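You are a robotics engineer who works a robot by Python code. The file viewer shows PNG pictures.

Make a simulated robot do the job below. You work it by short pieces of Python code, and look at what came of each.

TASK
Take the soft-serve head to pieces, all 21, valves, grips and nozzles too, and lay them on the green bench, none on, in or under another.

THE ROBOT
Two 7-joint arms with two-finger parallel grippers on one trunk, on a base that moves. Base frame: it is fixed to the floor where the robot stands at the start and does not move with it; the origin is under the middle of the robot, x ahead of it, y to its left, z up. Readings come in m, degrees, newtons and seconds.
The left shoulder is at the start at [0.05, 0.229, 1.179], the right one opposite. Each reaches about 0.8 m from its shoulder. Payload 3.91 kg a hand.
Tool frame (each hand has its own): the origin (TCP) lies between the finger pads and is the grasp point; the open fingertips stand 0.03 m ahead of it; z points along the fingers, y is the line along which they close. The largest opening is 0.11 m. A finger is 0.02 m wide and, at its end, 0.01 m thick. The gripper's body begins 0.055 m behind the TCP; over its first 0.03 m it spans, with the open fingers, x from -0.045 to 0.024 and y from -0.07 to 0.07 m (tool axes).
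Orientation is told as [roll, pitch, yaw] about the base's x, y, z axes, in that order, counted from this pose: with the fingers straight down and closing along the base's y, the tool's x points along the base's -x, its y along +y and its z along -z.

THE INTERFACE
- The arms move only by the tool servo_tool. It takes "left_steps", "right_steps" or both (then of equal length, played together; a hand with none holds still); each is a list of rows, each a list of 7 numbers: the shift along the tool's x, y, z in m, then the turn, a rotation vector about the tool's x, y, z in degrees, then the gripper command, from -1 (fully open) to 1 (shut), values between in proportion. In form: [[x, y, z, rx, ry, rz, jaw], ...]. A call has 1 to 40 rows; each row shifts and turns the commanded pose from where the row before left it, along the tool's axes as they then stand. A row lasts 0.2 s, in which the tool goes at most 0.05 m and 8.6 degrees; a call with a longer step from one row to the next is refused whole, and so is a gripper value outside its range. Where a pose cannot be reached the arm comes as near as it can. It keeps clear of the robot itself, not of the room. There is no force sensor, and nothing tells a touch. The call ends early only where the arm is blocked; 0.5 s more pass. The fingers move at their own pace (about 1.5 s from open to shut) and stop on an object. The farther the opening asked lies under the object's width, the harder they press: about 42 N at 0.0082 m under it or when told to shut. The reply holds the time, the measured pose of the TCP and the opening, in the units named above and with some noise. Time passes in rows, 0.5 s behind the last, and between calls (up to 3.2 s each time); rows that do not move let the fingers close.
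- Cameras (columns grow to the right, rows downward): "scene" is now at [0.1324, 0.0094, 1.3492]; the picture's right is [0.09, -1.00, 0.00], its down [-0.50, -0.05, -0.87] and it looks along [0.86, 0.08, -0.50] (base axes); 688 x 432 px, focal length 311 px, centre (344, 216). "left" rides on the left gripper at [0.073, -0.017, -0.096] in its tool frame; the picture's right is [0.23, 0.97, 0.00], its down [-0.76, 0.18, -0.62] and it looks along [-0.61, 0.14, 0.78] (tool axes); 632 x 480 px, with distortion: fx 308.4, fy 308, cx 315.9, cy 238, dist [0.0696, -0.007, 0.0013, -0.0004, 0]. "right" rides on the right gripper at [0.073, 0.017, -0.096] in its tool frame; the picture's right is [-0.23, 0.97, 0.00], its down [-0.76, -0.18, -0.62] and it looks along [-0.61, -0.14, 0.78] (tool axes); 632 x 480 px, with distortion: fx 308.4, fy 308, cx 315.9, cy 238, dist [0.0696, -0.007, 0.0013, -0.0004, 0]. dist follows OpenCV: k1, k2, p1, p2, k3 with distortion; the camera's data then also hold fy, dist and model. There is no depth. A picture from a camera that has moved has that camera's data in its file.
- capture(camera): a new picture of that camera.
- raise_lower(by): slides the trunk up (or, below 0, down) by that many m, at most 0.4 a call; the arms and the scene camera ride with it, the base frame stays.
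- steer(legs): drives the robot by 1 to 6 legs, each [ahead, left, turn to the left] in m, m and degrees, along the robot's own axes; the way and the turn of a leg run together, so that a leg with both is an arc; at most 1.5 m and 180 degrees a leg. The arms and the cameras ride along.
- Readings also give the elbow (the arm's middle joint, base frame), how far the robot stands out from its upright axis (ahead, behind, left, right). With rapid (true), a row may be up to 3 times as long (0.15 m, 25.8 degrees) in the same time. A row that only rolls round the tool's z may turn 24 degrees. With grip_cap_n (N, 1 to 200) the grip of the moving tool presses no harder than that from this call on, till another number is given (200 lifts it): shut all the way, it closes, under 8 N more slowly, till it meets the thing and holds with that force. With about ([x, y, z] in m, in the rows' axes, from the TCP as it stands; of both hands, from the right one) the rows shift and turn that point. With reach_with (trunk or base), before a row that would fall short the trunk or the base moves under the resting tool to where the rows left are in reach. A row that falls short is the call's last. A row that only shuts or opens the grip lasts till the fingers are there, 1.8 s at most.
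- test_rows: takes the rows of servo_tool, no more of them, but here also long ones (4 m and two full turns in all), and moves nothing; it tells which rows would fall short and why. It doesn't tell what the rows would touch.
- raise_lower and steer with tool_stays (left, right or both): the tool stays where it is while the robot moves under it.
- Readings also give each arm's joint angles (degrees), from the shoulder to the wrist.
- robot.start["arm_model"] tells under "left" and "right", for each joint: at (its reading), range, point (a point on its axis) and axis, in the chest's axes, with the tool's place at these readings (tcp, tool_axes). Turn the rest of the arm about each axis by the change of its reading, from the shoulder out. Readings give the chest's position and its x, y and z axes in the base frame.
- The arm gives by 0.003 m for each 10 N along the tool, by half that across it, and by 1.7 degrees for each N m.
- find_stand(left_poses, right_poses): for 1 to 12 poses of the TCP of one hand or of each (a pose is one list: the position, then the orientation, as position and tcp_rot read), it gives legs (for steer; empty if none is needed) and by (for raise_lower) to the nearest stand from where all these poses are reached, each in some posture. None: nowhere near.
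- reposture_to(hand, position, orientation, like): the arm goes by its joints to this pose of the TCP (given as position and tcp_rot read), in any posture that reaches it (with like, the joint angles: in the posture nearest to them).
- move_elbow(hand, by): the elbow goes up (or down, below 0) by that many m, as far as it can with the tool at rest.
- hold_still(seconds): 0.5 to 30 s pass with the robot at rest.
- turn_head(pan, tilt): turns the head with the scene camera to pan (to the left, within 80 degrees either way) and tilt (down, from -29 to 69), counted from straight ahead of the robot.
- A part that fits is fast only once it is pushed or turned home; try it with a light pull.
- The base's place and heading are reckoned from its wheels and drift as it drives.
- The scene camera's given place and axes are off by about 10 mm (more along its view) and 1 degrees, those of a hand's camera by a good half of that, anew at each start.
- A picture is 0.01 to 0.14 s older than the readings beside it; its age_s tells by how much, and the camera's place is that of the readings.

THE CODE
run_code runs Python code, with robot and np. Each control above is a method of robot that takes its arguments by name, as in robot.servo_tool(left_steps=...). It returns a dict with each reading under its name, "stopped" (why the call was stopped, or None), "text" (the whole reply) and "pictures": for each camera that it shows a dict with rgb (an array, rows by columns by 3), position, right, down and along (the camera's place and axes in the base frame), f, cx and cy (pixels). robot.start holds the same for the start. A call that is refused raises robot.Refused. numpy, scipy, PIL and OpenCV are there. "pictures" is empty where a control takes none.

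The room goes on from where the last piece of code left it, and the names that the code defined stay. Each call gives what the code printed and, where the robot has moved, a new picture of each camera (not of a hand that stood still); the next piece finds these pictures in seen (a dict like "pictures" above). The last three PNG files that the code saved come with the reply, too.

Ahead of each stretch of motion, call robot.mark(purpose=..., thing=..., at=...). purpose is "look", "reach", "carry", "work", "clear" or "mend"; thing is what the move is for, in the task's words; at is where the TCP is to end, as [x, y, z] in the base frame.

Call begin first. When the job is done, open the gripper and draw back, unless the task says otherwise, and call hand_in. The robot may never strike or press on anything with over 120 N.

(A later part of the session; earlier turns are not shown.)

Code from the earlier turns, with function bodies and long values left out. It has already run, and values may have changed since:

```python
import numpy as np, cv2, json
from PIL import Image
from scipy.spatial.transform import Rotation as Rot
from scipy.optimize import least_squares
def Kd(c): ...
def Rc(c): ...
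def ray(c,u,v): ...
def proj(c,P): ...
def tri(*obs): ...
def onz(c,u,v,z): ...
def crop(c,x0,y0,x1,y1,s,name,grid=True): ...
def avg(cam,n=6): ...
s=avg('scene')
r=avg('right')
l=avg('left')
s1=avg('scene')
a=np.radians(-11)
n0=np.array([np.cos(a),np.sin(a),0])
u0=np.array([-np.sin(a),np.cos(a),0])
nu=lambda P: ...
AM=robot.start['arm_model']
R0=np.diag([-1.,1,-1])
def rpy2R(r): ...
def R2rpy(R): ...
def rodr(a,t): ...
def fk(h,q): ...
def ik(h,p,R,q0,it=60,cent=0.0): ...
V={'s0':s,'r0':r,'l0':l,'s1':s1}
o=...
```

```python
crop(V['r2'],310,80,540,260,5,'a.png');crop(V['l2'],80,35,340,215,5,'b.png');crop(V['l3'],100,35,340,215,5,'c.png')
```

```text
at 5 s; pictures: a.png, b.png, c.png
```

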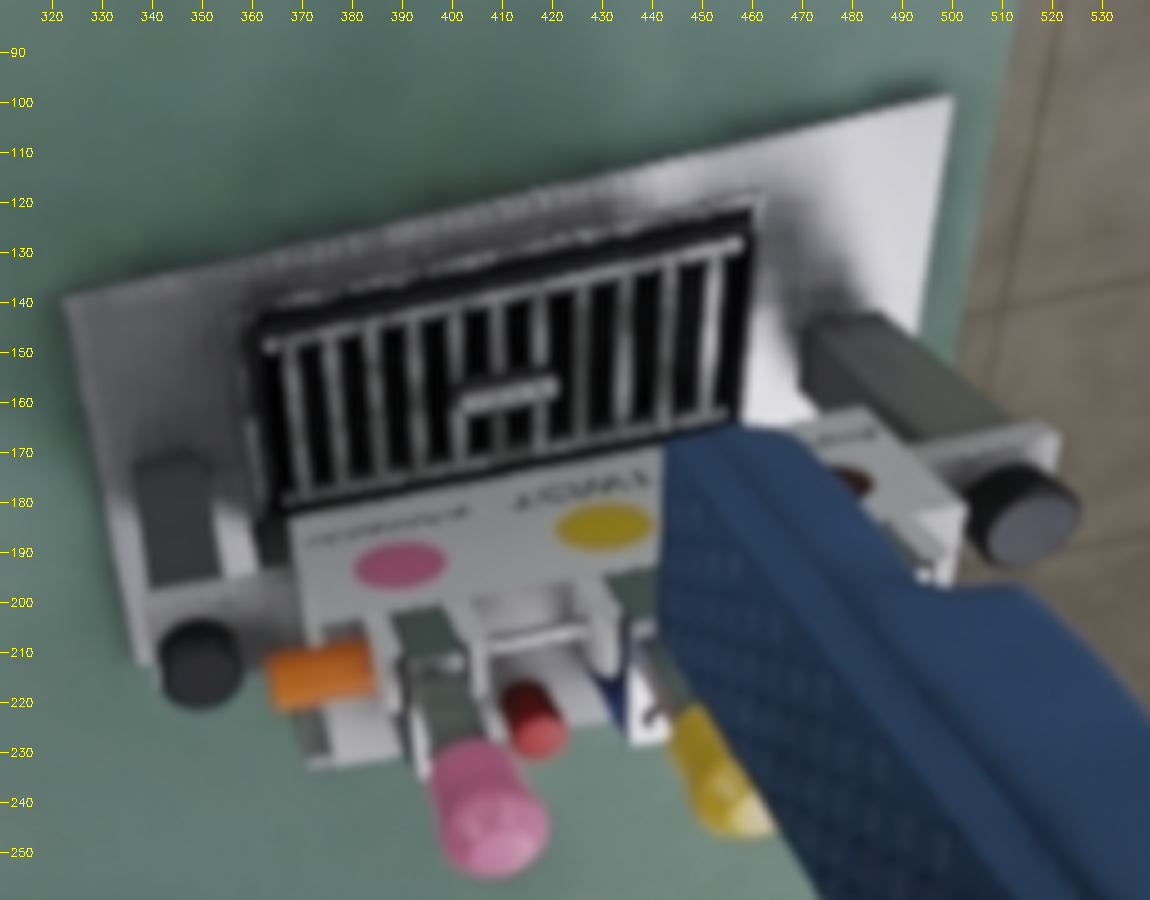

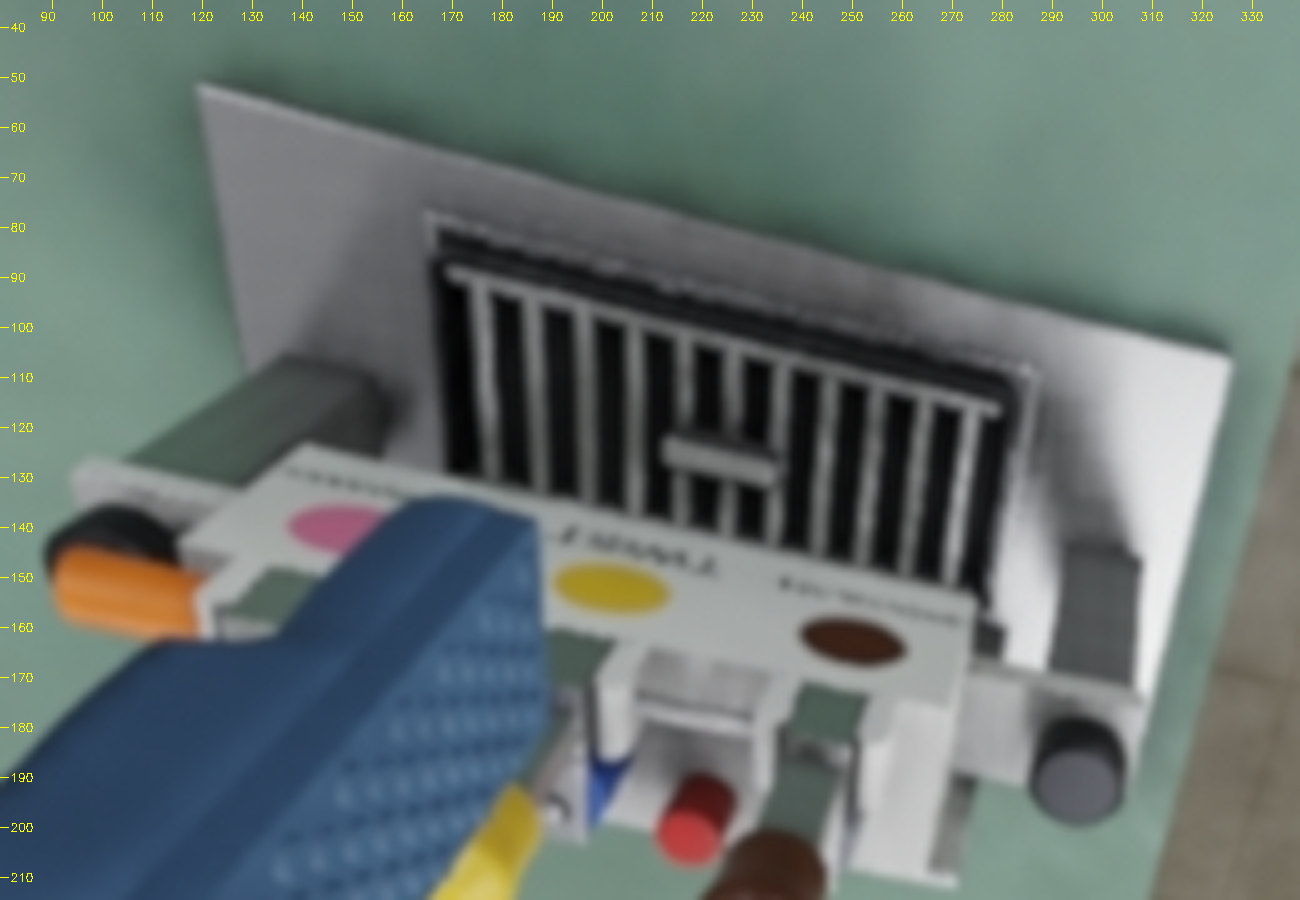

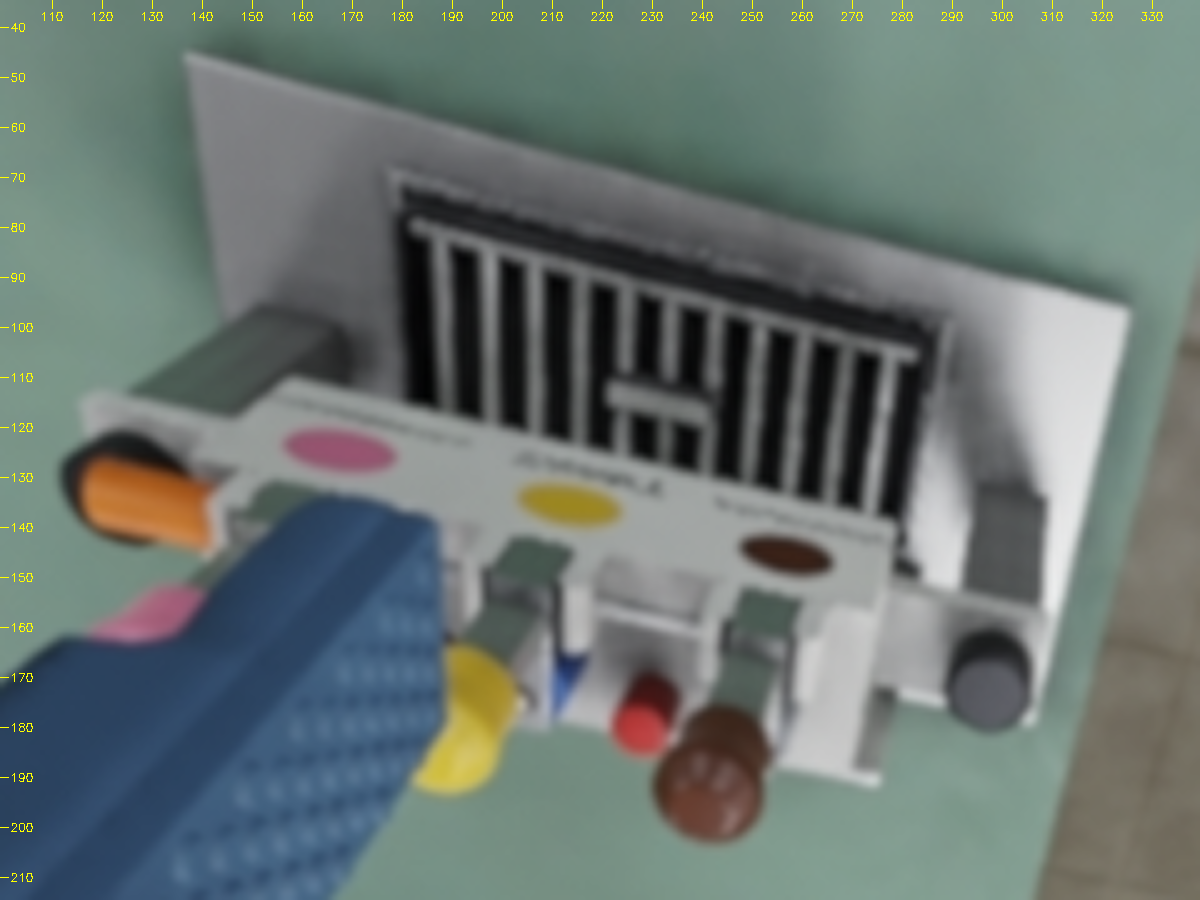

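```python
OBS=[]
def add(v,x0,y0,sc,**k):
    for nm,(X,Y) in k.items():
        OBS[:]=[o for o in OBS if not(o[0]==v and o[1]==nm)]
        OBS.append((v,nm,X/sc+x0-.5,Y/sc+y0-.5,0.3 if nm.startswith('d') else 0.7))
add('s2',220,20,4,fTL=(133,327),fTR=(686,324),fBL=(173,499),fBR=(663,495),pL=(43,808),pR=(816,797),nL=(66,368),nR=(769,360),rL=(319,207),rR=(503,206))
add('s3',220,40,4,fTL=(170,399),fTR=(669,393),fBL=(202,543),fBR=(654,537),pL=(79,814),pR=(793,802),nL=(104,421),nR=(746,413),rL=(336,284),rR=(502,281),gL=(202,90),gC=(404,86),gR=(607,85))
add('r2',310,80,5,pR=(62,299),pL=(953,94),fBR=(290,517),fBL=(866,407),fTL=(965,507),nR=(201,673),nL=(1032,526),rR=(540,737),gR=(503,848))
add('l2',80,35,5,pR=(196,85),pL=(1232,356),fBR=(305,443),fBL=(977,598),fTR=(178,540),fTL=(955,708),nL=(1078,786),rL=(688,838))
add('l3',100,35,5,pR=(184,52),pL=(1131,308),fBR=(292,376),fBL=(897,520),fTL=(873,608),nL=(989,693),rL=(641,729),gL=(706,815))
add('s0',230,90,5,fTL=(471,348),fTR=(892,378),fBL=(478,487),fBR=(878,530),pL=(323,727),pR=(1000,826),nL=(421,382),nR=(979,434),rL=(628,283),rR=(766,291),gL=(536,101),gC=(685,105),gR=(841,113))
add('r0',320,130,5,pR=(121,521),fBR=(287,765),fBL=(719,760),nR=(206,873),nL=(822,873))
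add('l0',120,140,5,pL=(872,496))
add('s1',0,0,2,pL=(522,249),pR=(802,273))
def blob(c,u,v,rad):
    im=c['rgb'].astype(float);x0,y0=int(max(u-rad,0)),int(max(v-rad,0));a=im[y0:int(v+rad)+1,x0:int(u+rad)+1]
    c0=im[int(round(v)),int(round(u))];from scipy import ndimage as ni
    d=np.linalg.norm(a-c0,axis=2);lab,_=ni.label(d<25);m=lab==lab[int(round(v))-y0,int(round(u))-x0]
    ring=ni.binary_dilation(m,iterations=4)&~ni.binary_dilation(m,iterations=3);bg=np.median(a[ring],0);fg=np.median(a[m],0)
    w=np.clip((a-bg)@(fg-bg)/((fg-bg)@(fg-bg)),0,1)*ni.binary_dilation(m,iterations=3);w[w<.15]=0
    yy,xx=np.mgrid[:a.shape[0],:a.shape[1]];return (w*xx).sum()/w.sum()+x0,(w*yy).sum()/w.sum()+y0
def adddot(v,rad=22,**k):
    for nm,p in k.items():
        x,y=blob(V[v],*p,rad);print(v,nm,p,round(x,2),round(y,2));add(v,0.5,0.5,1,**{nm:(x,y)})
adddot('s0',dL=(337,171),dC=(364,174),dR=(393,176));adddot('s1',dL=(300,45),dC=(330,47),dR=(362,49))
adddot('s2',dL=(278,118),dC=(323,118),dR=(368,117));adddot('s3',dL=(284,153),dC=(325,153),dR=(366,152))
adddot('r0',dR=(395,297),dC=(426,297),dL=(457,296));adddot('r2',dR=(389,192),dC=(430,185));adddot('r3',dR=(383,177),dC=(421,169))
adddot('l2',dC=(202,152),dL=(250,163));adddot('l3',dR=(168,125),dC=(214,136),dL=(257,146))
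G0=dict(du=.068,zd=1.07,w=.1,zb=1.02,zt=1.1,pn=-.04,pw=.17,pz=.905,nn=.03,nw=.14,nz=1.07,rn=.05,rw=.034,rz=1.13,gn=0.,gz=1.23)
def LM(g):
    L={'dC':(0,0,g['zd']),'gC':(g['gn'],0,g['gz'])}
    for s_,k in ((1,'L'),(-1,'R')):
        L['d'+k]=(0,s_*g['du'],g['zd']);L['fT'+k]=(0,s_*g['w'],g['zt']);L['fB'+k]=(0,s_*g['w'],g['zb'])
        L['p'+k]=(g['pn'],s_*g['pw'],g['pz']);L['n'+k]=(g['nn'],s_*g['nw'],g['nz']);L['r'+k]=(g['rn'],s_*g['rw'],g['rz']);L['g'+k]=(g['gn'],s_*g['du'],g['gz'])
    return L
def Rz(d): return Rot.from_euler('z',d,degrees=True).as_matrix()
def pert(c,e):
    R=Rc(c);U,_,W=np.linalg.svd(R);R=U@W;R2=R@Rot.from_rotvec(np.radians(e[3:])).as_matrix()
    d=dict(c);d['position']=c['position']+R@e[:3];d['right'],d['down'],d['along']=R2.T;return d
def BA(show=True):
    global CAL,HO,HY,HR,G
    views=sorted({o[0] for o in OBS});ks=list(G0)
    x0=np.r_[np.zeros(18),[.80,.02,-11],np.zeros(3),[G0[k] for k in ks],np.zeros(6*len(views))]
    def res(x,det=False):
        cal={k:x[6*i:6*i+6] for i,k in enumerate('srl')};g=dict(zip(ks,x[24:24+len(ks)]));L=LM(g);ve=x[24+len(ks):].reshape(-1,6)
        out=[];D=[]
        for i,v in enumerate(views):
            ob=[o for o in OBS if o[0]==v];P=np.array([L[o[1]] for o in ob],float)@Rz(x[20]).T+[x[18],x[19],0]
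            if v[1:] in('0','1'):P=P@Rz(x[23]).T+[x[21],x[22],0]
            e=proj(pert(V[v],cal[v[0]]+ve[i]),P)-np.array([o[2:4] for o in ob])
            out.append((e/np.array([o[4] for o in ob])[:,None]).ravel());D+=[(v,o[1],ee.round(1)) for o,ee in zip(ob,e) if abs(ee).max()>1.3]
        if det:return D
        out+=[cal['s']/np.array([.006,.006,.01,.7,.7,.7]),cal['r']/np.array([.004,.004,.006,.4,.4,.4]),cal['l']/np.array([.004,.004,.006,.4,.4,.4]),x[21:24]/[.008,.008,.6],(ve/np.array([.0006]*3+[.1]*3)).ravel()]
        return np.concatenate(out)
    so=least_squares(res,x0,x_scale='jac',loss='soft_l1',f_scale=2);x=so.x;sd=np.sqrt(np.diag(np.linalg.pinv(so.jac.T@so.jac)))
    CAL={k:x[6*i:6*i+6] for i,k in enumerate('srl')};HO=np.array([x[18],x[19],0]);HY=x[20];HR=Rz(HY);G=dict(zip(ks,x[24:24+len(ks)]))
    if show:
        print('cost',so.cost,len(OBS));[print(k,CAL[k],sd[6*i:6*i+6]) for i,k in enumerate('srl')];print('head',HO,HY,sd[18:21],'drift',x[21:24])
        print({k:(round(float(v),4),round(float(s_),4)) for (k,v),s_ in zip(G.items(),sd[24:])});print(res(x,True))
BA()
```

```text
s0 dL (337, 171) 336.7 171.1
s0 dC (364, 174) 364.23 173.7
s0 dR (393, 176) 392.91 176.45
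s1 dL (300, 45) 299.52 44.45
s1 dC (330, 47) 330.54 46.43
s1 dR (362, 49) 362.32 48.45
s2 dL (278, 118) 277.7 118.56
s2 dC (323, 118) 323.14 118.14
s2 dR (368, 117) 368.51 117.69
s3 dL (284, 153) 283.87 153.27
s3 dC (325, 153) 325.22 152.73
s3 dR (366, 152) 366.38 152.3
r0 dR (395, 297) 395.01 297.15
r0 dC (426, 297) 425.66 296.83
r0 dL (457, 296) 456.69 296.57
r2 dR (389, 192) 389.4 192.29
r2 dC (430, 185) 430.48 184.76
r3 dR (383, 177) 383.02 175.98
r3 dC (421, 169) 420.23 168.62
l2 dC (202, 152) 201.84 152.13
l2 dL (250, 163) 250.09 162.88
l3 dR (168, 125) 167.44 124.59
l3 dC (214, 136) 213.44 135.54
l3 dL (257, 146) 256.86 145.57
cost 27.464840183323666 93
s [0.0002 0.0032 0.012  0.0803 0.6678 0.9927] [0.0032 0.0037 0.0036 0.2367 0.2618 0.2196]
r [-0.0004 -0.0032 -0.0037  0.6414  0.6356 -0.6018] [0.003  0.0031 0.0037 0.2589 0.2562 0.2525]
l [-0.0015  0.0031  0.0012 -0.6407 -0.3037  0.1106] [0.0031 0.0032 0.0038 0.2768 0.2299 0.2388]
head [0.8034 0.013  0.    ] -11.392343320978705 [0.005  0.0031 0.2898] drift [-0.0033 -0.0045  0.4   ]
{'du': (0.0648, 0.0008), 'zd': (1.0725, 0.0062), 'w': (0.0946, 0.0012), 'zb': (1.0285, 0.0067), 'zt': (1.0986, 0.0059), 'pn': (-0.0525, 0.0011), 'pw': (0.164, 0.0021), 'pz': (0.9123, 0.0081), 'nn': (0.0353, 0.0011), 'nw': (0.1342, 0.0017), 'nz': (1.0644, 0.0064), 'rn': (0.0429, 0.0012), 'rw': (0.0325, 0.0005), 'rz': (1.1208, 0.0059), 'gn': (0.01, 0.0013), 'gz': (1.2071, 0.0051)}
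[]
at 5 s; pictures: none, as the robot has not moved
```

```python
from scipy.spatial.transform import Slerp
WO,WR=HO.copy(),HR.copy()      # fixed work frame (n,u,z), near the head's own frame
W=lambda p:WR@np.array(p,float)+WO
toW=lambda P:(np.array(P,float)-WO)@WR
def RW(yaw=0,pitch=0,roll=0,spin=0):
    return WR@Rot.from_euler('xyz',[roll,pitch,yaw],degrees=True).as_matrix()@R0@Rz(spin)
def cc(v): return pert(V[v],CAL[v[0]])
ST={'o':o}
def meas(h,o=None):
    o=o or ST['o'];return np.array(o[h+'_position']),rpy2R(o[h+'_tcp_rot'])
CMD={h:list(meas(h))+[0.11] for h in('left','right')}
jaw=lambda w:float(np.clip(1-2*w/0.11,-1,1))
def plan(h,wps,sm=1.5,start=None):
    # wps: (pos in work frame or None, R or None, width or None[, m per row[, deg per row]])
    p,R,w=start or CMD[h];T=[0];P=[p];Q=[R];J=[w]
    for wp in wps:
        p2=p if wp[0] is None else W(wp[0]);R2=R if wp[1] is None else wp[1];w2=w if wp[2] is None else wp[2]
        v=wp[3] if len(wp)>3 else .042;om=wp[4] if len(wp)>4 else 7.8
        d=max(np.linalg.norm(p2-p)/v,np.degrees(Rot.from_matrix(R2@R.T).magnitude())/om,0.3)
        T.append(T[-1]+d);P.append(p2);Q.append(R2);J.append(w2);p,R,w=p2,R2,w2
    N=int(np.ceil(T[-1]+sm));T=np.array(T)*(N-sm)/T[-1];P=np.array(P);sl=Slerp(T,Rot.from_matrix(Q));out=[]
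    for k in range(1,N+1):
        ts=np.clip(np.linspace(k-sm,k,9),0,T[-1])
        out.append((np.array([np.interp(ts,T,P[:,i]).mean() for i in range(3)]),sl(ts).mean().as_matrix(),float(np.interp(min(k+.5,T[-1]),T,J))))
    return out
def torows(h,path,start=None):
    p,R,_=start or CMD[h];rows=[]
    for p2,R2,w in path:
        rows.append([float(x) for x in np.r_[R.T@(p2-p),Rot.from_matrix(R.T@R2).as_rotvec(degrees=True),jaw(w)]]);p,R=p2,R2
    return rows
def rep(h):
    o=ST['o'];p,R=meas(h);pc,Rc_,w=CMD[h]
    print(h,'t',o['t'],'at',toW(p),'err mm',((p-pc)@WR*1000).round(1),'rot',(Rot.from_matrix(R@Rc_.T).as_rotvec(degrees=True)@WR).round(1),'w',o[h+'_width'],'q',o[h+'_joint angles'],'chest z',o['chest position'][2],'STOP '+str(o['stopped']) if o['stopped'] else '')
def play(h,path,**k):
    for i in range(0,len(path),40):
        seg=path[i:i+40];o=robot.servo_tool(**{h+'_steps':torows(h,seg)},**k);ST['o']=o;CMD[h]=list(seg[-1]);rep(h)
        if o['stopped']:
            print(o['text']);CMD[h]=list(meas(h))+[seg[-1][2]];raise RuntimeError('stopped')
    return o
def test(h,wps,**k):
    path=plan(h,wps,**k);t=robot.test_rows(**{h+'_steps':torows(h,path[:40])});print(len(path),'rows:',t['text']);return t
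def go(h,wps,sm=1.5,**k): return play(h,plan(h,wps,sm),**k)
def grip(h,w,**k):
    p,R,_=CMD[h];return play(h,[(p,R,w)],**k)
def mark(pu,th,at): robot.mark(purpose=pu,thing=th,at=[round(float(x),4) for x in W(at)])
def snap(cam,nm): V[nm]=avg(cam);return V[nm]
print(toW(CMD['right'][0]),toW(CMD['left'][0]))
wp=[([0.0,-0.068,1.32],RW(),0.05),([0.01,-0.065,1.265],None,0.048,.03)]
t=test('right',wp);print(t)
```

```text
[-0.196  -0.1479  1.4841] [-0.1394  0.1278  1.4369]
10 rows: every row is in reach
{'stopped': None, 'text': 'every row is in reach', 'every row is in reach': '', 'pictures': {}}
at 5 s; pictures: scene
```

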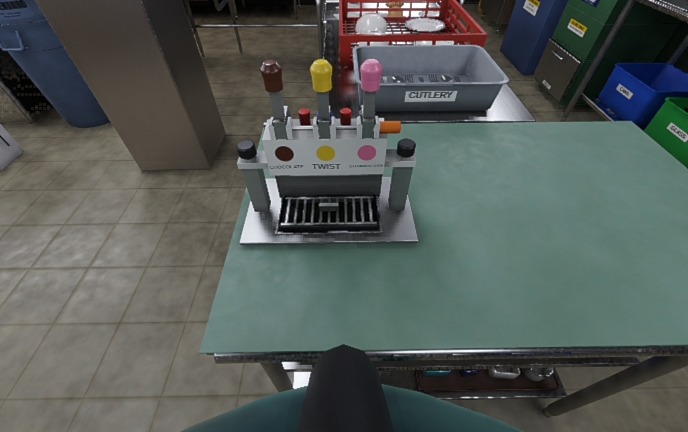

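```python
mark('reach','pink grip',[0.01,-0.065,1.2])
go('right',wp)
snap('right','r4');snap('scene','s4');crop(V['r4'],180,20,560,320,3,'a.png');crop(V['s4'],240,0,440,200,5,'b.png')
```

```text
right t 7.2 at [ 0.01   -0.0649  1.265 ] err mm [-0.   0.1  0. ] rot [-0.2 -0.   0.1] w 0.048 q [129.3, 1.8, -125.0, 53.2, -40.4, 92.3, -140.3] chest z 1.2399
at 7 s; pictures: scene, right, a.png, b.png
```

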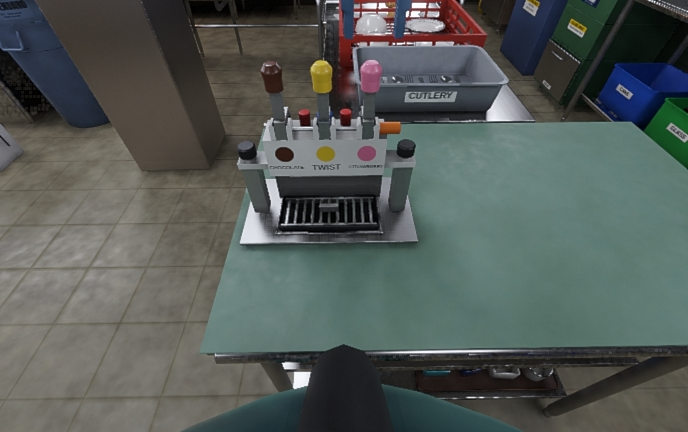

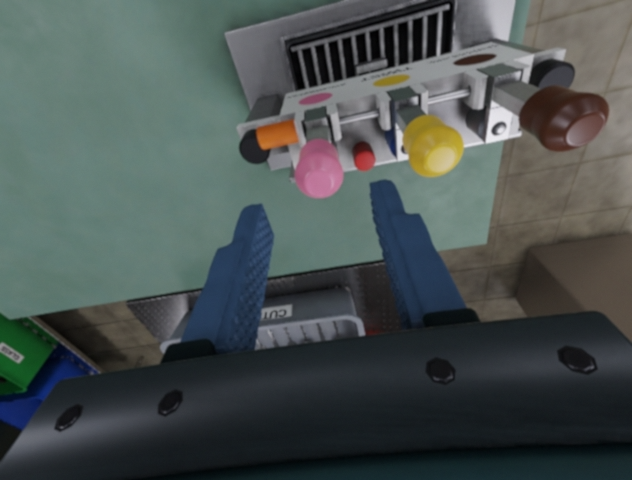

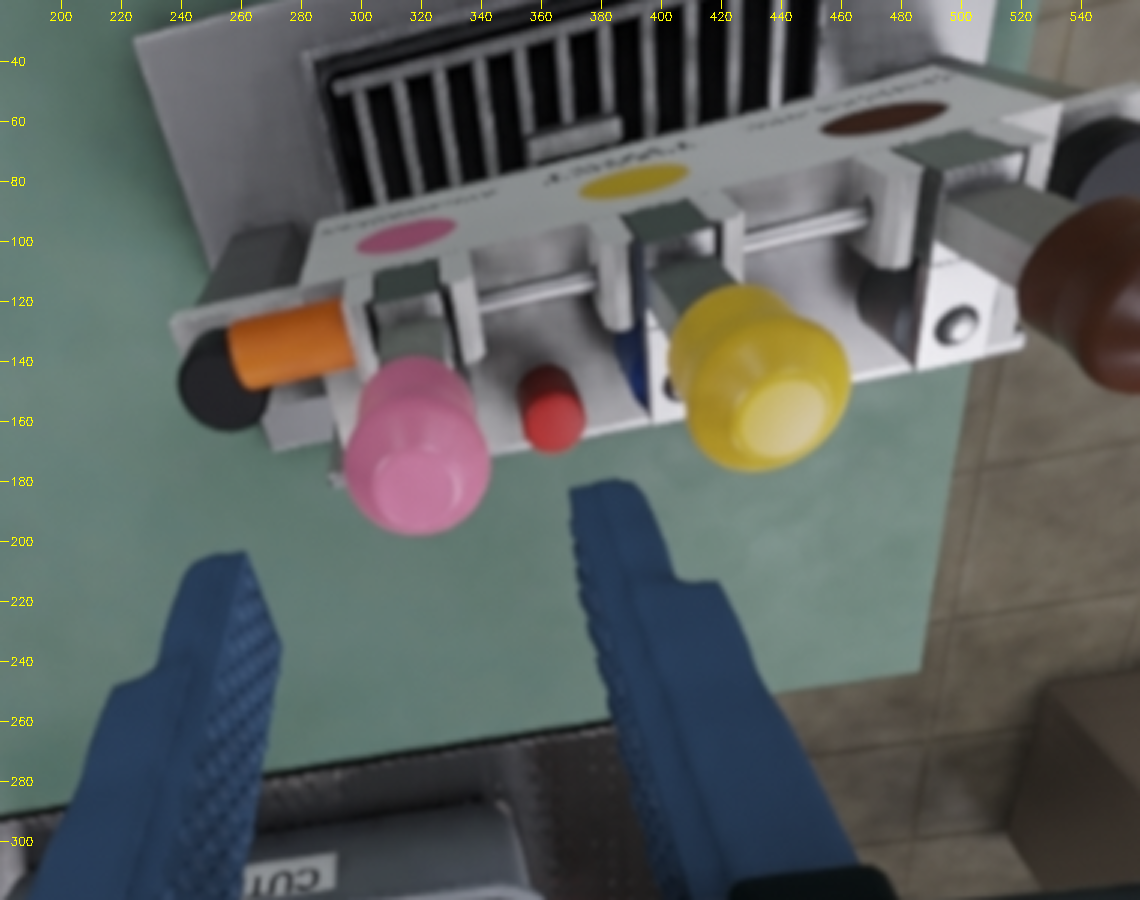

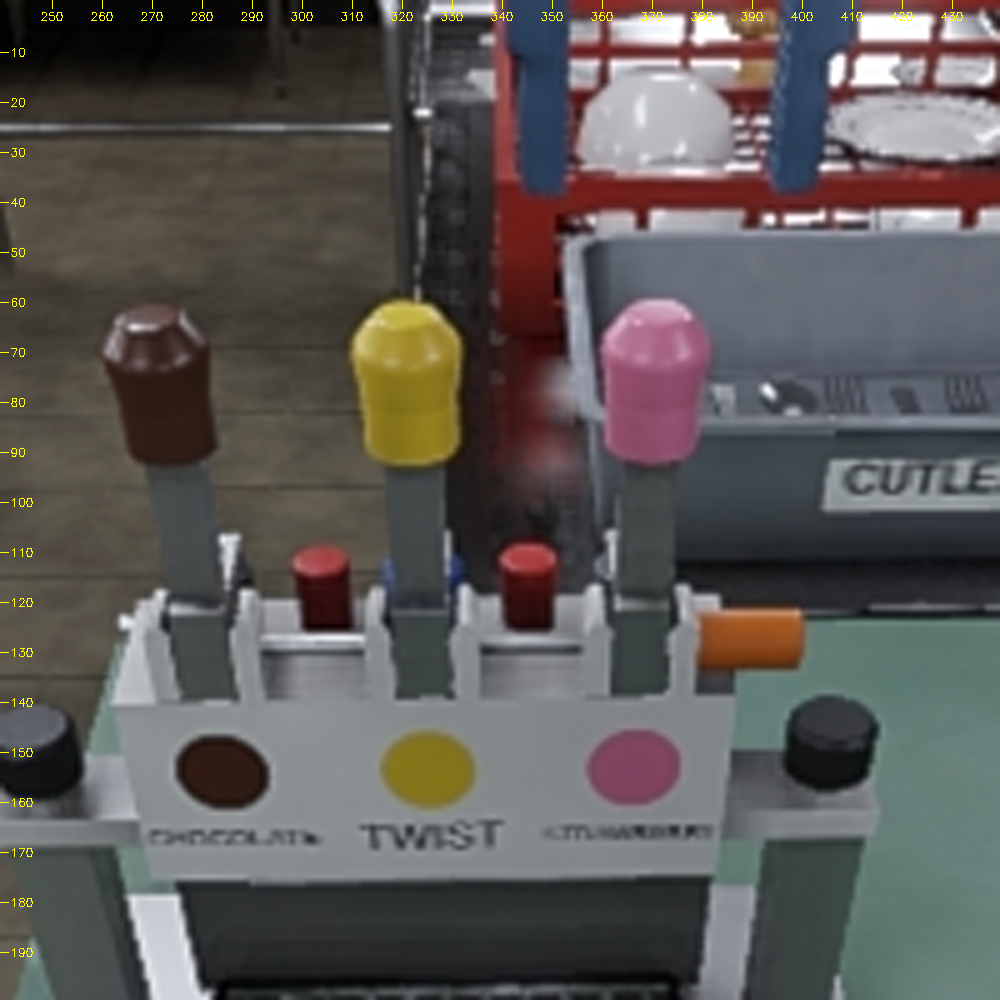

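```python
add('r4',180,20,3,pR=(133,41),fBR=(318,218),fBL=(945,65),fTL=(1063,103),rR=(553,422),gR=(419,492),gC=(783,419),nR=(226,385))
adddot('r4',rad=30,dR=(315,98),dC=(391,80),dL=(475,59))
add('s4',240,0,5,gL=(148,316),gC=(404,312),gR=(657,310),rL=(320,559),rR=(528,556),nR=(832,718),fTL=(112,705),fTR=(737,696),fBL=(152,885),fBR=(718,876))
adddot('s4',dL=(284,153),dC=(325,153),dR=(366,152))
crop(V['r3'],165,200,235,270,8,'a.png');crop(V['r3'],425,150,495,220,8,'b.png')
crop(V['l3'],145,120,215,190,8,'c.png');crop(V['l3'],410,180,480,250,8,'d.png')
A=np.vstack([np.hstack([np.array(Image.open(x+'.png')) for x in 'ab']),np.hstack([np.array(Image.open(x+'.png')) for x in 'cd'])]);Image.fromarray(A).save('e.png')
import os
for x in 'abcd':os.remove(x+'.png')
BA()
print(proj(cc('r4'),[CMD['right'][0]+CMD['right'][1]@np.array(t) for t in [(.01,-.024,.03),(-.01,-.024,.03),(.01,.024,.03)]]),np.array([(245,551),(281,645),(570,490)])/3+[179.5,19.5])
print(proj(cc('s4'),[CMD['right'][0]+CMD['right'][1]@np.array(t) for t in [(.01,.024,.03),(.01,-.024,.03)]]),np.array([(565,195),(772,191)])/5+[239.5,-.5])
```

```text
r4 dR (315, 98) 314.8 98.27
r4 dC (391, 80) 390.82 80.14
r4 dL (475, 59) 474.16 59.13
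s4 dL (284, 153) 284.02 153.99
s4 dC (325, 153) 325.28 153.49
s4 dR (366, 152) 366.33 153.04
cost 41.84329130597912 117
s [0.0002 0.0034 0.0124 0.1311 0.5733 0.9517] [0.0031 0.0034 0.0034 0.221  0.2254 0.185 ]
r [-0.0015 -0.0034 -0.0033  0.5086  0.8441 -0.6827] [0.0028 0.0028 0.0036 0.1558 0.1319 0.1909]
l [-0.0005  0.0036  0.0012 -0.6914 -0.2755  0.051 ] [0.0028 0.003  0.0036 0.2318 0.2075 0.2031]
head [0.8047 0.0138 0.    ] -11.33005146938352 [0.0033 0.0028 0.2265] drift [-0.0025 -0.0039  0.4031]
{'du': (0.0649, 0.0004), 'zd': (1.072, 0.004), 'w': (0.0949, 0.0005), 'zb': (1.0279, 0.0041), 'zt': (1.0979, 0.0039), 'pn': (-0.0524, 0.0008), 'pw': (0.1645, 0.001), 'pz': (0.9113, 0.0046), 'nn': (0.0345, 0.0008), 'nw': (0.1341, 0.0008), 'nz': (1.0646, 0.0041), 'rn': (0.0428, 0.0008), 'rw': (0.0326, 0.0003), 'rz': (1.1205, 0.0039), 'gn': (0.0103, 0.0007), 'gz': (1.2068, 0.0037)}
[('r4', 'fBL', array([-3.5,  0.2]))]
[[261.5908 200.6873]
 [273.9831 233.7332]
 [363.4433 181.62  ]] [[261.1667 203.1667]
 [273.1667 234.5   ]
 [369.5    182.8333]]
[[353.9835  41.082 ]
 [394.2824  40.7026]] [[352.5  38.5]
 [393.9  37.7]]
at 7 s; pictures: e.png
```

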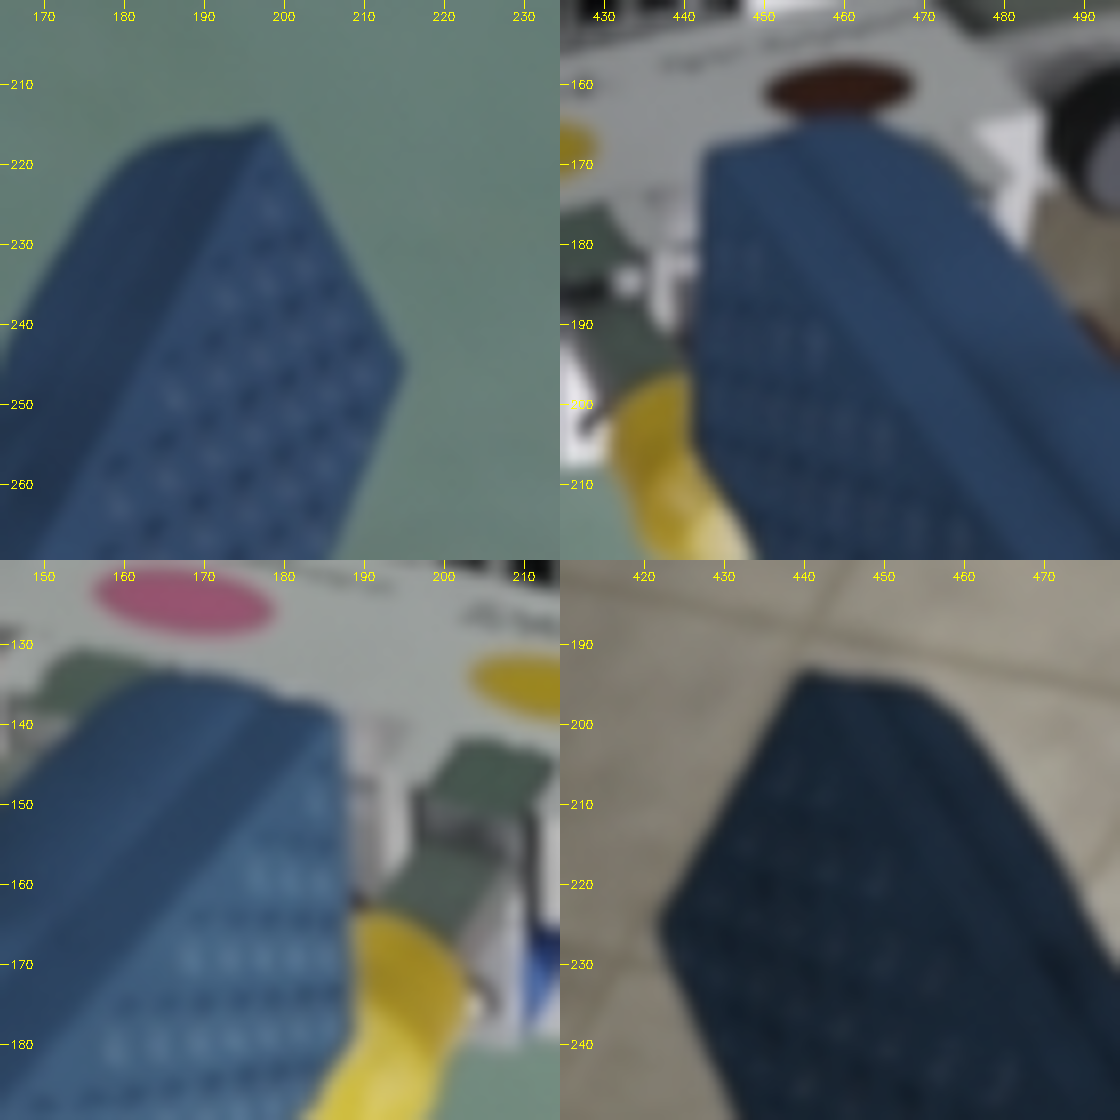

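```python
OBS[:]=[o for o in OBS if not(o[0]=='r4' and o[1]=='fBL')]
TOBS=[]
def addtip(v,h,p,R,w,sx,sy,u,vv,sg=1.0): TOBS.append((v,np.array(p),R,w,sx,sy,u,vv,sg))
def tool_from_cam(v):
    c=V[v];h='right' if v[0]=='r' else 'left';s_=1 if h=='right' else -1
    return None
o3=dict(right=(np.array([0.582,-0.0932,1.4841]),rpy2R([0.1,0,-11.3])),left=(np.array([0.692,0.1659,1.4369]),rpy2R([-.1,-.1,-11.2])))
# nominal mounts from readings taken with the pictures
MNT={}
for h in('right','left'):
    acc=[]
    for i in range(6):
        oo=robot.capture(camera=h);c=oo['pictures'][h]
        if h+'_position' in oo: p,R=meas(h,oo)
        else: p,R=meas(h)
        acc.append(np.r_[R.T@(c['position']-p),(R.T@Rc(c)).ravel()])
    print(h,list(oo.keys())[:8],np.mean(acc,0),np.std(acc,0).max());MNT[h]=np.mean(acc,0)
    c=dict(V[h[0]+'3']);c['position']=MNT[h][:3];c['right'],c['down'],c['along']=MNT[h][3:].reshape(3,3).T;V[h[0]+'T']=c
I3=np.eye(3);Z3=np.zeros(3)
for sx,sy,u,v in[(1,-1,198.3,214.3),(-1,-1,215.3,245.5),(1,1,442.5,167.8),(-1,1,440.8,205)]:addtip('rT','right',Z3,I3,.110,sx,sy,u,v)
for sx,sy,u,v in[(1,-1,261.2,203.2),(-1,-1,273.2,234.5),(1,1,369.5,182.8)]:addtip('rT','right',Z3,I3,.048,sx,sy,u,v)
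for sx,sy,u,v in[(1,-1,187.3,138.2),(-1,-1,188.7,177),(1,1,439.6,193),(-1,1,421.3,225)]:addtip('lT','left',Z3,I3,.110,sx,sy,u,v)
addtip('s4','right',*meas('right'),.048,1,1,352.5,38.5,.8);addtip('s4','right',*meas('right'),.048,1,-1,393.9,37.9,.8)
G0.update(fx=.01,fz=.03,fy=0.,fz2=0.)
def BA(show=True):
    global CAL,HO,HY,HR,G,VE
    views=sorted({o[0] for o in OBS});ks=list(G0)
    x0=np.r_[np.zeros(18),[.80,.02,-11],np.zeros(3),[G0[k] for k in ks],np.zeros(6*len(views))]
    def res(x,det=False):
        cal={k:x[6*i:6*i+6] for i,k in enumerate('srl')};g=dict(zip(ks,x[24:24+len(ks)]));L=LM(g);ve=x[24+len(ks):].reshape(-1,6)
        out=[];D=[]
        for i,v in enumerate(views):
            ob=[o for o in OBS if o[0]==v];P=np.array([L[o[1]] for o in ob],float)@Rz(x[20]).T+[x[18],x[19],0]
            if v[1:] in('0','1'):P=P@Rz(x[23]).T+[x[21],x[22],0]
            e=proj(pert(V[v],cal[v[0]]+ve[i]),P)-np.array([o[2:4] for o in ob])
            out.append((e/np.array([o[4] for o in ob])[:,None]).ravel());D+=[(v,o[1],ee.round(1)) for o,ee in zip(ob,e) if abs(ee).max()>1.3]
        for v in sorted({t[0] for t in TOBS}):
            ob=[t for t in TOBS if t[0]==v];P=[t[1]+t[2]@np.array([t[4]*g['fx'],t[5]*(t[3]/2+g['fy']),g['fz']+g['fz2']*(1-t[3]/.11)]) for t in ob]
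            e=proj(pert(V[v],cal[v[0]]+(ve[views.index(v)] if v in views else 0)),P)-np.array([t[6:8] for t in ob])
            out.append((e/np.array([t[8] for t in ob])[:,None]).ravel());D+=[(v,t[3:6],ee.round(1)) for t,ee in zip(ob,e) if abs(ee).max()>1.3]
        if det:return D
        out+=[cal['s']/np.array([.006,.006,.01,.7,.7,.7]),cal['r']/np.array([.004,.004,.006,.5,.5,.5]),cal['l']/np.array([.004,.004,.006,.5,.5,.5]),x[21:24]/[.008,.008,.6],(ve/np.array([.0006]*3+[.1]*3)).ravel(),[(g['fx']-.01)/.001,(g['fz']-.03)/.001,g['fy']/.001,g['fz2']/.0005]]
        return np.concatenate(out)
    so=least_squares(res,x0,x_scale='jac',loss='soft_l1',f_scale=2);x=so.x;sd=np.sqrt(np.diag(np.linalg.pinv(so.jac.T@so.jac)))
    CAL={k:x[6*i:6*i+6] for i,k in enumerate('srl')};HO=np.array([x[18],x[19],0]);HY=x[20];HR=Rz(HY);G=dict(zip(ks,x[24:24+len(ks)]));VE=dict(zip(views,x[24+len(ks):].reshape(-1,6)))
    if show:
        print('cost',so.cost,len(OBS));[print(k,CAL[k],sd[6*i:6*i+6]) for i,k in enumerate('srl')];print('head',HO,HY,'in W',toW(HO),sd[18:21],'drift',x[21:24])
        print({k:(round(float(v),4),round(float(s_),4)) for (k,v),s_ in zip(G.items(),sd[24:])});print(res(x,True))
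BA()
```

```text
right ['stopped', 'text', 'taken', 'pictures'] [ 0.0739  0.0168 -0.095  -0.2275 -0.7617 -0.6067  0.9738 -0.1773 -0.1425  0.001  -0.6233  0.782 ] 1.1102230246251565e-16
left ['stopped', 'text', 'taken', 'pictures'] [ 0.0725 -0.0155 -0.0955  0.2263 -0.7633 -0.6052  0.974   0.1762  0.142  -0.0017 -0.6216  0.7834] 1.1102230246251565e-16
cost 36.411874106118475 116
s [0.0015 0.0047 0.0141 0.0797 0.5305 0.9186] [0.0018 0.0021 0.0016 0.2134 0.1949 0.1456]
r [-0.0027 -0.0038 -0.0008  0.5814  0.9009 -0.7034] [0.0003 0.0007 0.0012 0.1528 0.1068 0.1271]
l [-0.001   0.0023  0.003  -0.6643 -0.255  -0.0708] [0.0005 0.0008 0.0012 0.178  0.1431 0.1385]
head [0.8052 0.0128 0.    ] -11.267534559587059 in W [0.0018 0.0001 0.    ] [0.0012 0.0005 0.1554] drift [-0.0017 -0.0032  0.3871]
{'du': (0.0651, 0.0002), 'zd': (1.0689, 0.0015), 'w': (0.095, 0.0004), 'zb': (1.0245, 0.0017), 'zt': (1.095, 0.0015), 'pn': (-0.0527, 0.0007), 'pw': (0.1648, 0.0007), 'pz': (0.9082, 0.0024), 'nn': (0.0346, 0.0008), 'nw': (0.1344, 0.0006), 'nz': (1.0614, 0.0018), 'rn': (0.043, 0.0007), 'rw': (0.0327, 0.0003), 'rz': (1.1175, 0.0016), 'gn': (0.0106, 0.0006), 'gz': (1.2039, 0.0013), 'fx': (0.0094, 0.0002), 'fz': (0.0298, 0.001), 'fy': (0.0009, 0.0003), 'fz2': (-0.0001, 0.0005)}
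[('lT', (0.11, -1, -1), array([0.1, 1.6]))]
at 7 s; pictures: none, as the robot has not moved
```

```python
WO,WR=HO.copy(),HR.copy()
def cc(v): return pert(V[v],CAL[v[0]]+VE.get(v,0))
def on(v,u,vv,n=None,uu=None,z=None):
    o,r=ray(cc(v),u,vv);o=toW(o);r=r@WR
    i,val=(0,n) if n is not None else (1,uu) if uu is not None else (2,z)
    return o+r*(val-o[i])/r[i]
def triW(*obs):
    P,e=tri(*[(cc(v),u,vv) for v,u,vv in obs]);return toW(P),e
px=lambda X,Y,x0,y0,sc:(X/sc+x0-.5,Y/sc+y0-.5)
S4=lambda X,Y:px(X,Y,240,0,5);R4=lambda X,Y:px(X,Y,180,20,3)
print('grip bottom',on('s4',*S4(652,463),n=0.0106-.0115),'widths',on('s4',*S4(603,350),n=.0106),on('s4',*S4(711,350),n=.0106),on('s4',*S4(605,445),n=.0106),on('s4',*S4(699,445),n=.0106))
print('pin knob end',triW(('s4',*S4(801,638)),('r4',*R4(240,362))),on('s4',*S4(750,608),n=.01),on('s4',*S4(750,669),n=.01))
print('pin mid',triW(('s4',*S4(530,640)),('r4',*R4(535,294))),'pin tip',on('s4',*S4(119,624),n=.011))
print('bench corners',triW(('s3',199.5,352),('s0',247.5,287)),triW(('r4',486.5,243),('l3',297.5,253.5)))
for z in (.895,.9,.905):print(z,on('s3',199.5,352,z=z),on('r4',486.5,243,z=z),on('l3',297.5,253.5,z=z),on('s3',687,343,z=z),on('r3',0,88,z=z))
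def over(v,pts,name,box=None,sc=3,lines=()):
    c=cc(v);im=c['rgb'];x0,y0,x1,y1=box or (0,0,im.shape[1],im.shape[0]);crop(c,x0,y0,x1,y1,sc,name);a=np.array(Image.open(name))
    f=lambda p:tuple(int(round(t)) for t in (proj(c,W(p))[0]-[x0,y0]+.5)*sc)
    for p in pts:cv2.drawMarker(a,f(p),(0,255,0),cv2.MARKER_CROSS,9,1)
    for L in lines:
        for p,q in zip(L[:-1],L[1:]):
            s_=np.linspace(p,q,6)
            for p1,q1 in zip(s_[:-1],s_[1:]):cv2.line(a,f(p1),f(q1),(255,0,255),1,cv2.LINE_AA)
    Image.fromarray(a).save(name)
crop(V['r4'],440,40,560,160,8,'a.png')
```

```text
grip bottom [-0.0009 -0.0649  1.169 ] widths [ 0.0106 -0.0515  1.1941] [ 0.0106 -0.0798  1.1938] [ 0.0106 -0.0529  1.1686] [ 0.0106 -0.0787  1.1683]
pin knob end (array([ 0.0127, -0.1148,  1.1066]), [array([-0.1,  0. ]), array([-0.2,  0. ])]) [ 0.01   -0.0978  1.1186] [ 0.01   -0.1     1.0977]
pin mid (array([ 0.0113, -0.0327,  1.1079]), [array([0.3, 0. ]), array([ 0.5, -0.1])]) pin tip [0.011  0.0904 1.1154]
bench corners (array([-0.2444,  0.1863,  0.8989]), [array([-1. ,  0.3]), array([0.7, 0. ])]) (array([0.3675, 0.1909, 0.8911]), [array([-0., -0.]), array([-0.,  0.])])
0.895 [-0.2425  0.1867  0.895 ] [0.3639 0.1889 0.895 ] [0.364  0.1904 0.895 ] [-0.2422 -0.5346  0.895 ] [-0.2427 -0.7561  0.895 ]
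0.9 [-0.2443  0.1844  0.9   ] [0.3593 0.1863 0.9   ] [0.3595 0.1898 0.9   ] [-0.2439 -0.5292  0.9   ] [-0.2429 -0.7515  0.9   ]
0.905 [-0.246   0.1822  0.905 ] [0.3546 0.1837 0.905 ] [0.355  0.1892 0.905 ] [-0.2456 -0.5237  0.905 ] [-0.2431 -0.7469  0.905 ]
at 7 s; pictures: a.png
```

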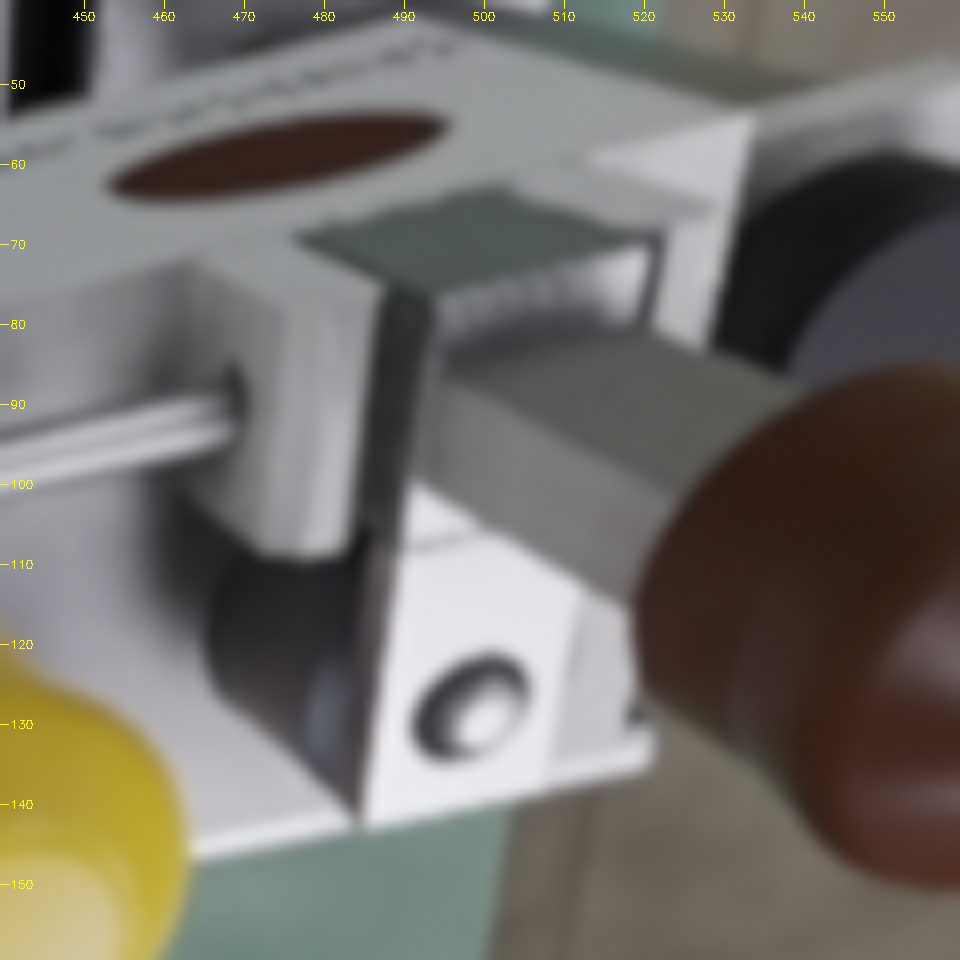

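```python
h='right'
go(h,[([0.0106,-0.0651,1.205],RW(),0.046,.025)])
grip(h,0.0)
mark('work','pink grip',[0.0106,-0.0651,1.213])
go(h,[([0.0106,-0.0651,1.213],None,None,.004)],sm=1)
snap('right','r5');snap('scene','s5');crop(V['r5'],180,100,560,400,3,'a.png');crop(V['s5'],290,20,440,170,6,'b.png')
```

```text
right t 8.5 at [ 0.0097 -0.0646  1.2045] err mm [-0.9  0.5 -0.5] rot [-0.2 -0.1 -0. ] w 0.0456 q [125.7, 4.2, -125.7, 61.4, -43.7, 83.9, -137.0] chest z 1.2399 
right t 9.2 at [ 0.0098 -0.0646  1.2045] err mm [-0.8  0.5 -0.5] rot [-0.2 -0.1 -0. ] w 0.026 q [125.7, 4.2, -125.7, 61.4, -43.7, 83.9, -137.1] chest z 1.2399 
right t 10.4 at [ 0.0114 -0.064   1.2119] err mm [ 0.8  1.1 -1.1] rot [-0.2 -0.1 -0. ] w 0.0259 q [126.2, 4.1, -125.3, 60.4, -43.5, 85.2, -137.4] chest z 1.2399
at 10 s; pictures: scene, right, a.png, b.png
```

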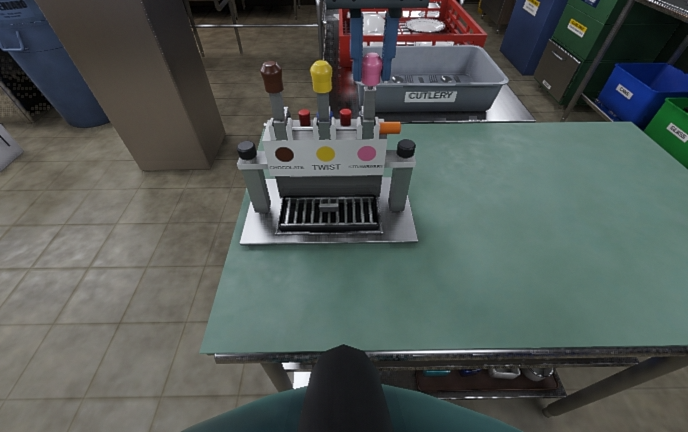

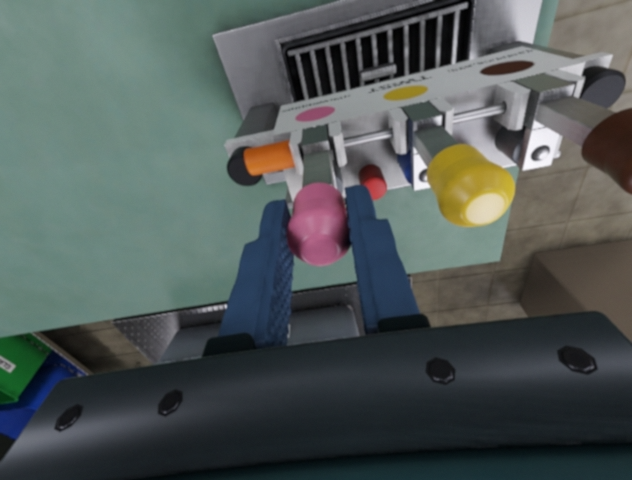

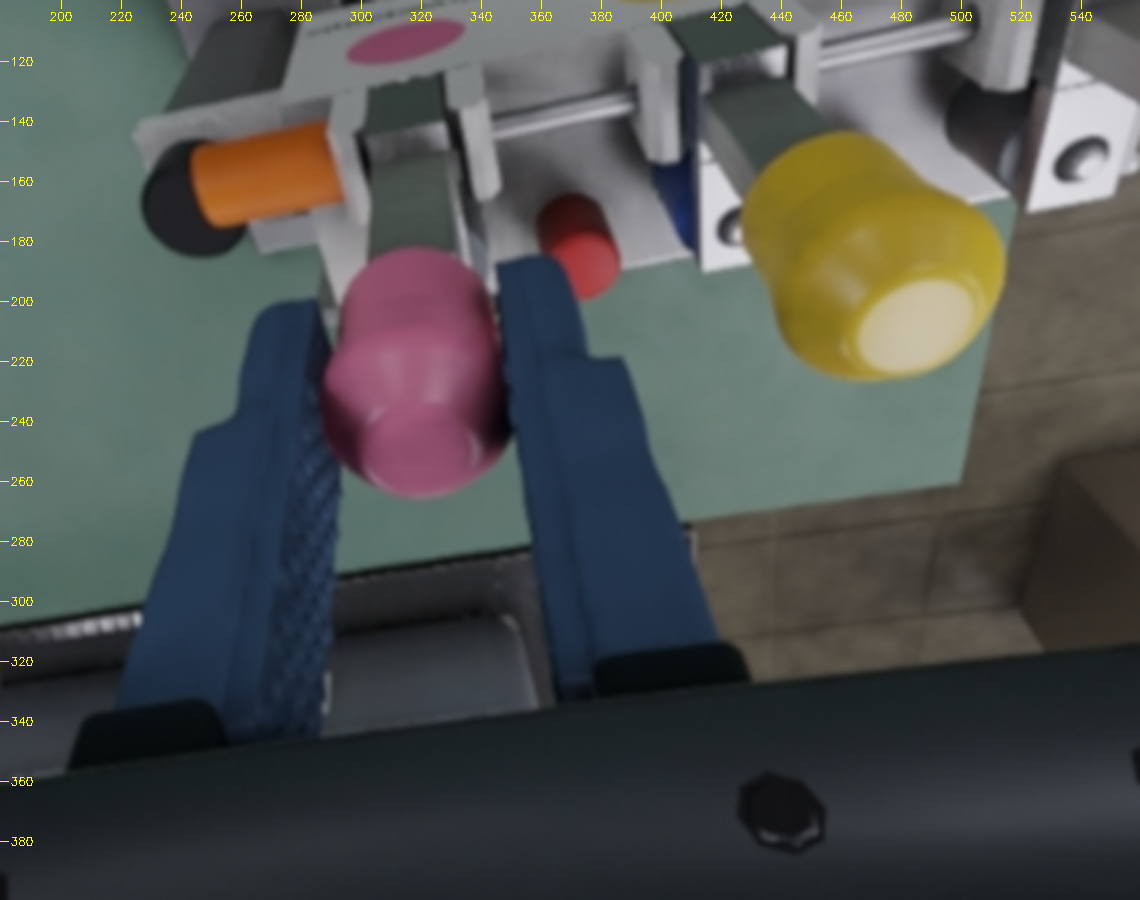

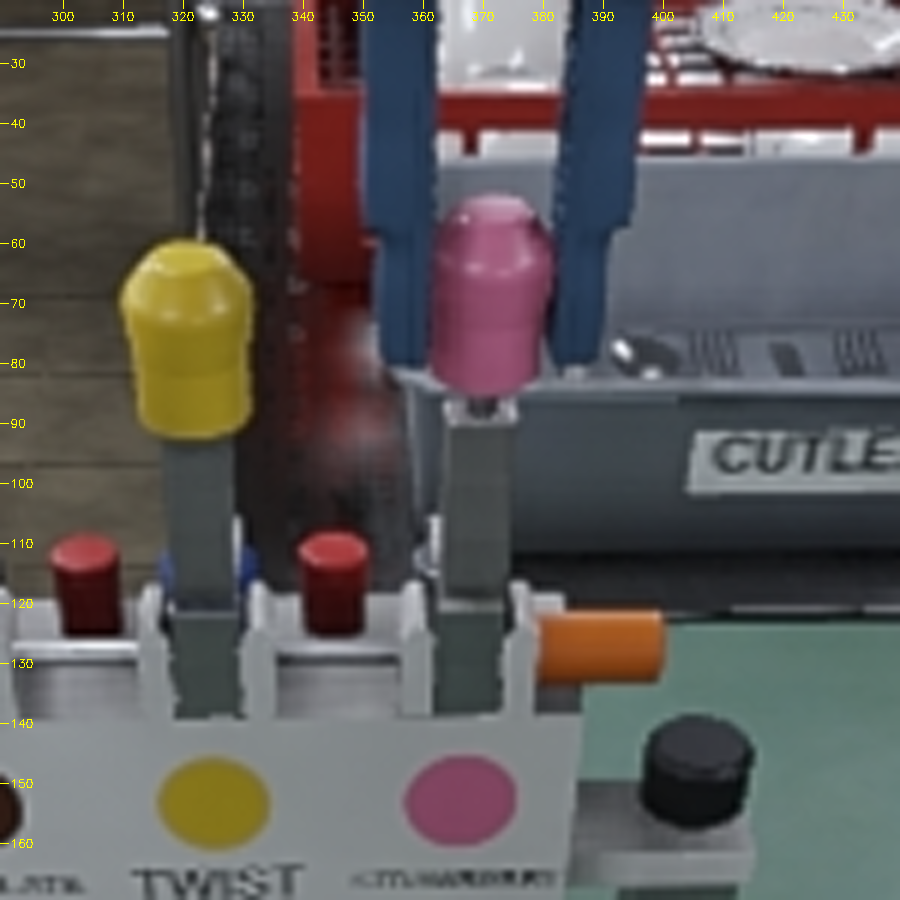

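```python
mark('carry','pink grip',[-0.2,-0.25,0.936])
go(h,[([0.0106,-0.0651,1.26],None,None,.025),([-0.07,-0.16,1.245],None,None),([-0.2,-0.25,1.06],None,None),([-0.2,-0.25,0.965],None,None,.035)])
snap('right','r6');snap('scene','s6');crop(V['s6'],240,50,440,200,6,'b.png')
```

```text
right t 13.8 at [-0.2004 -0.2496  0.9646] err mm [-0.4  0.4 -0.4] rot [-0.   0.2  0.1] w 0.0259 q [103.3, 58.7, -123.7, 130.8, -99.6, 68.8, -108.1] chest z 1.2374
at 14 s; pictures: scene, right, b.png
```

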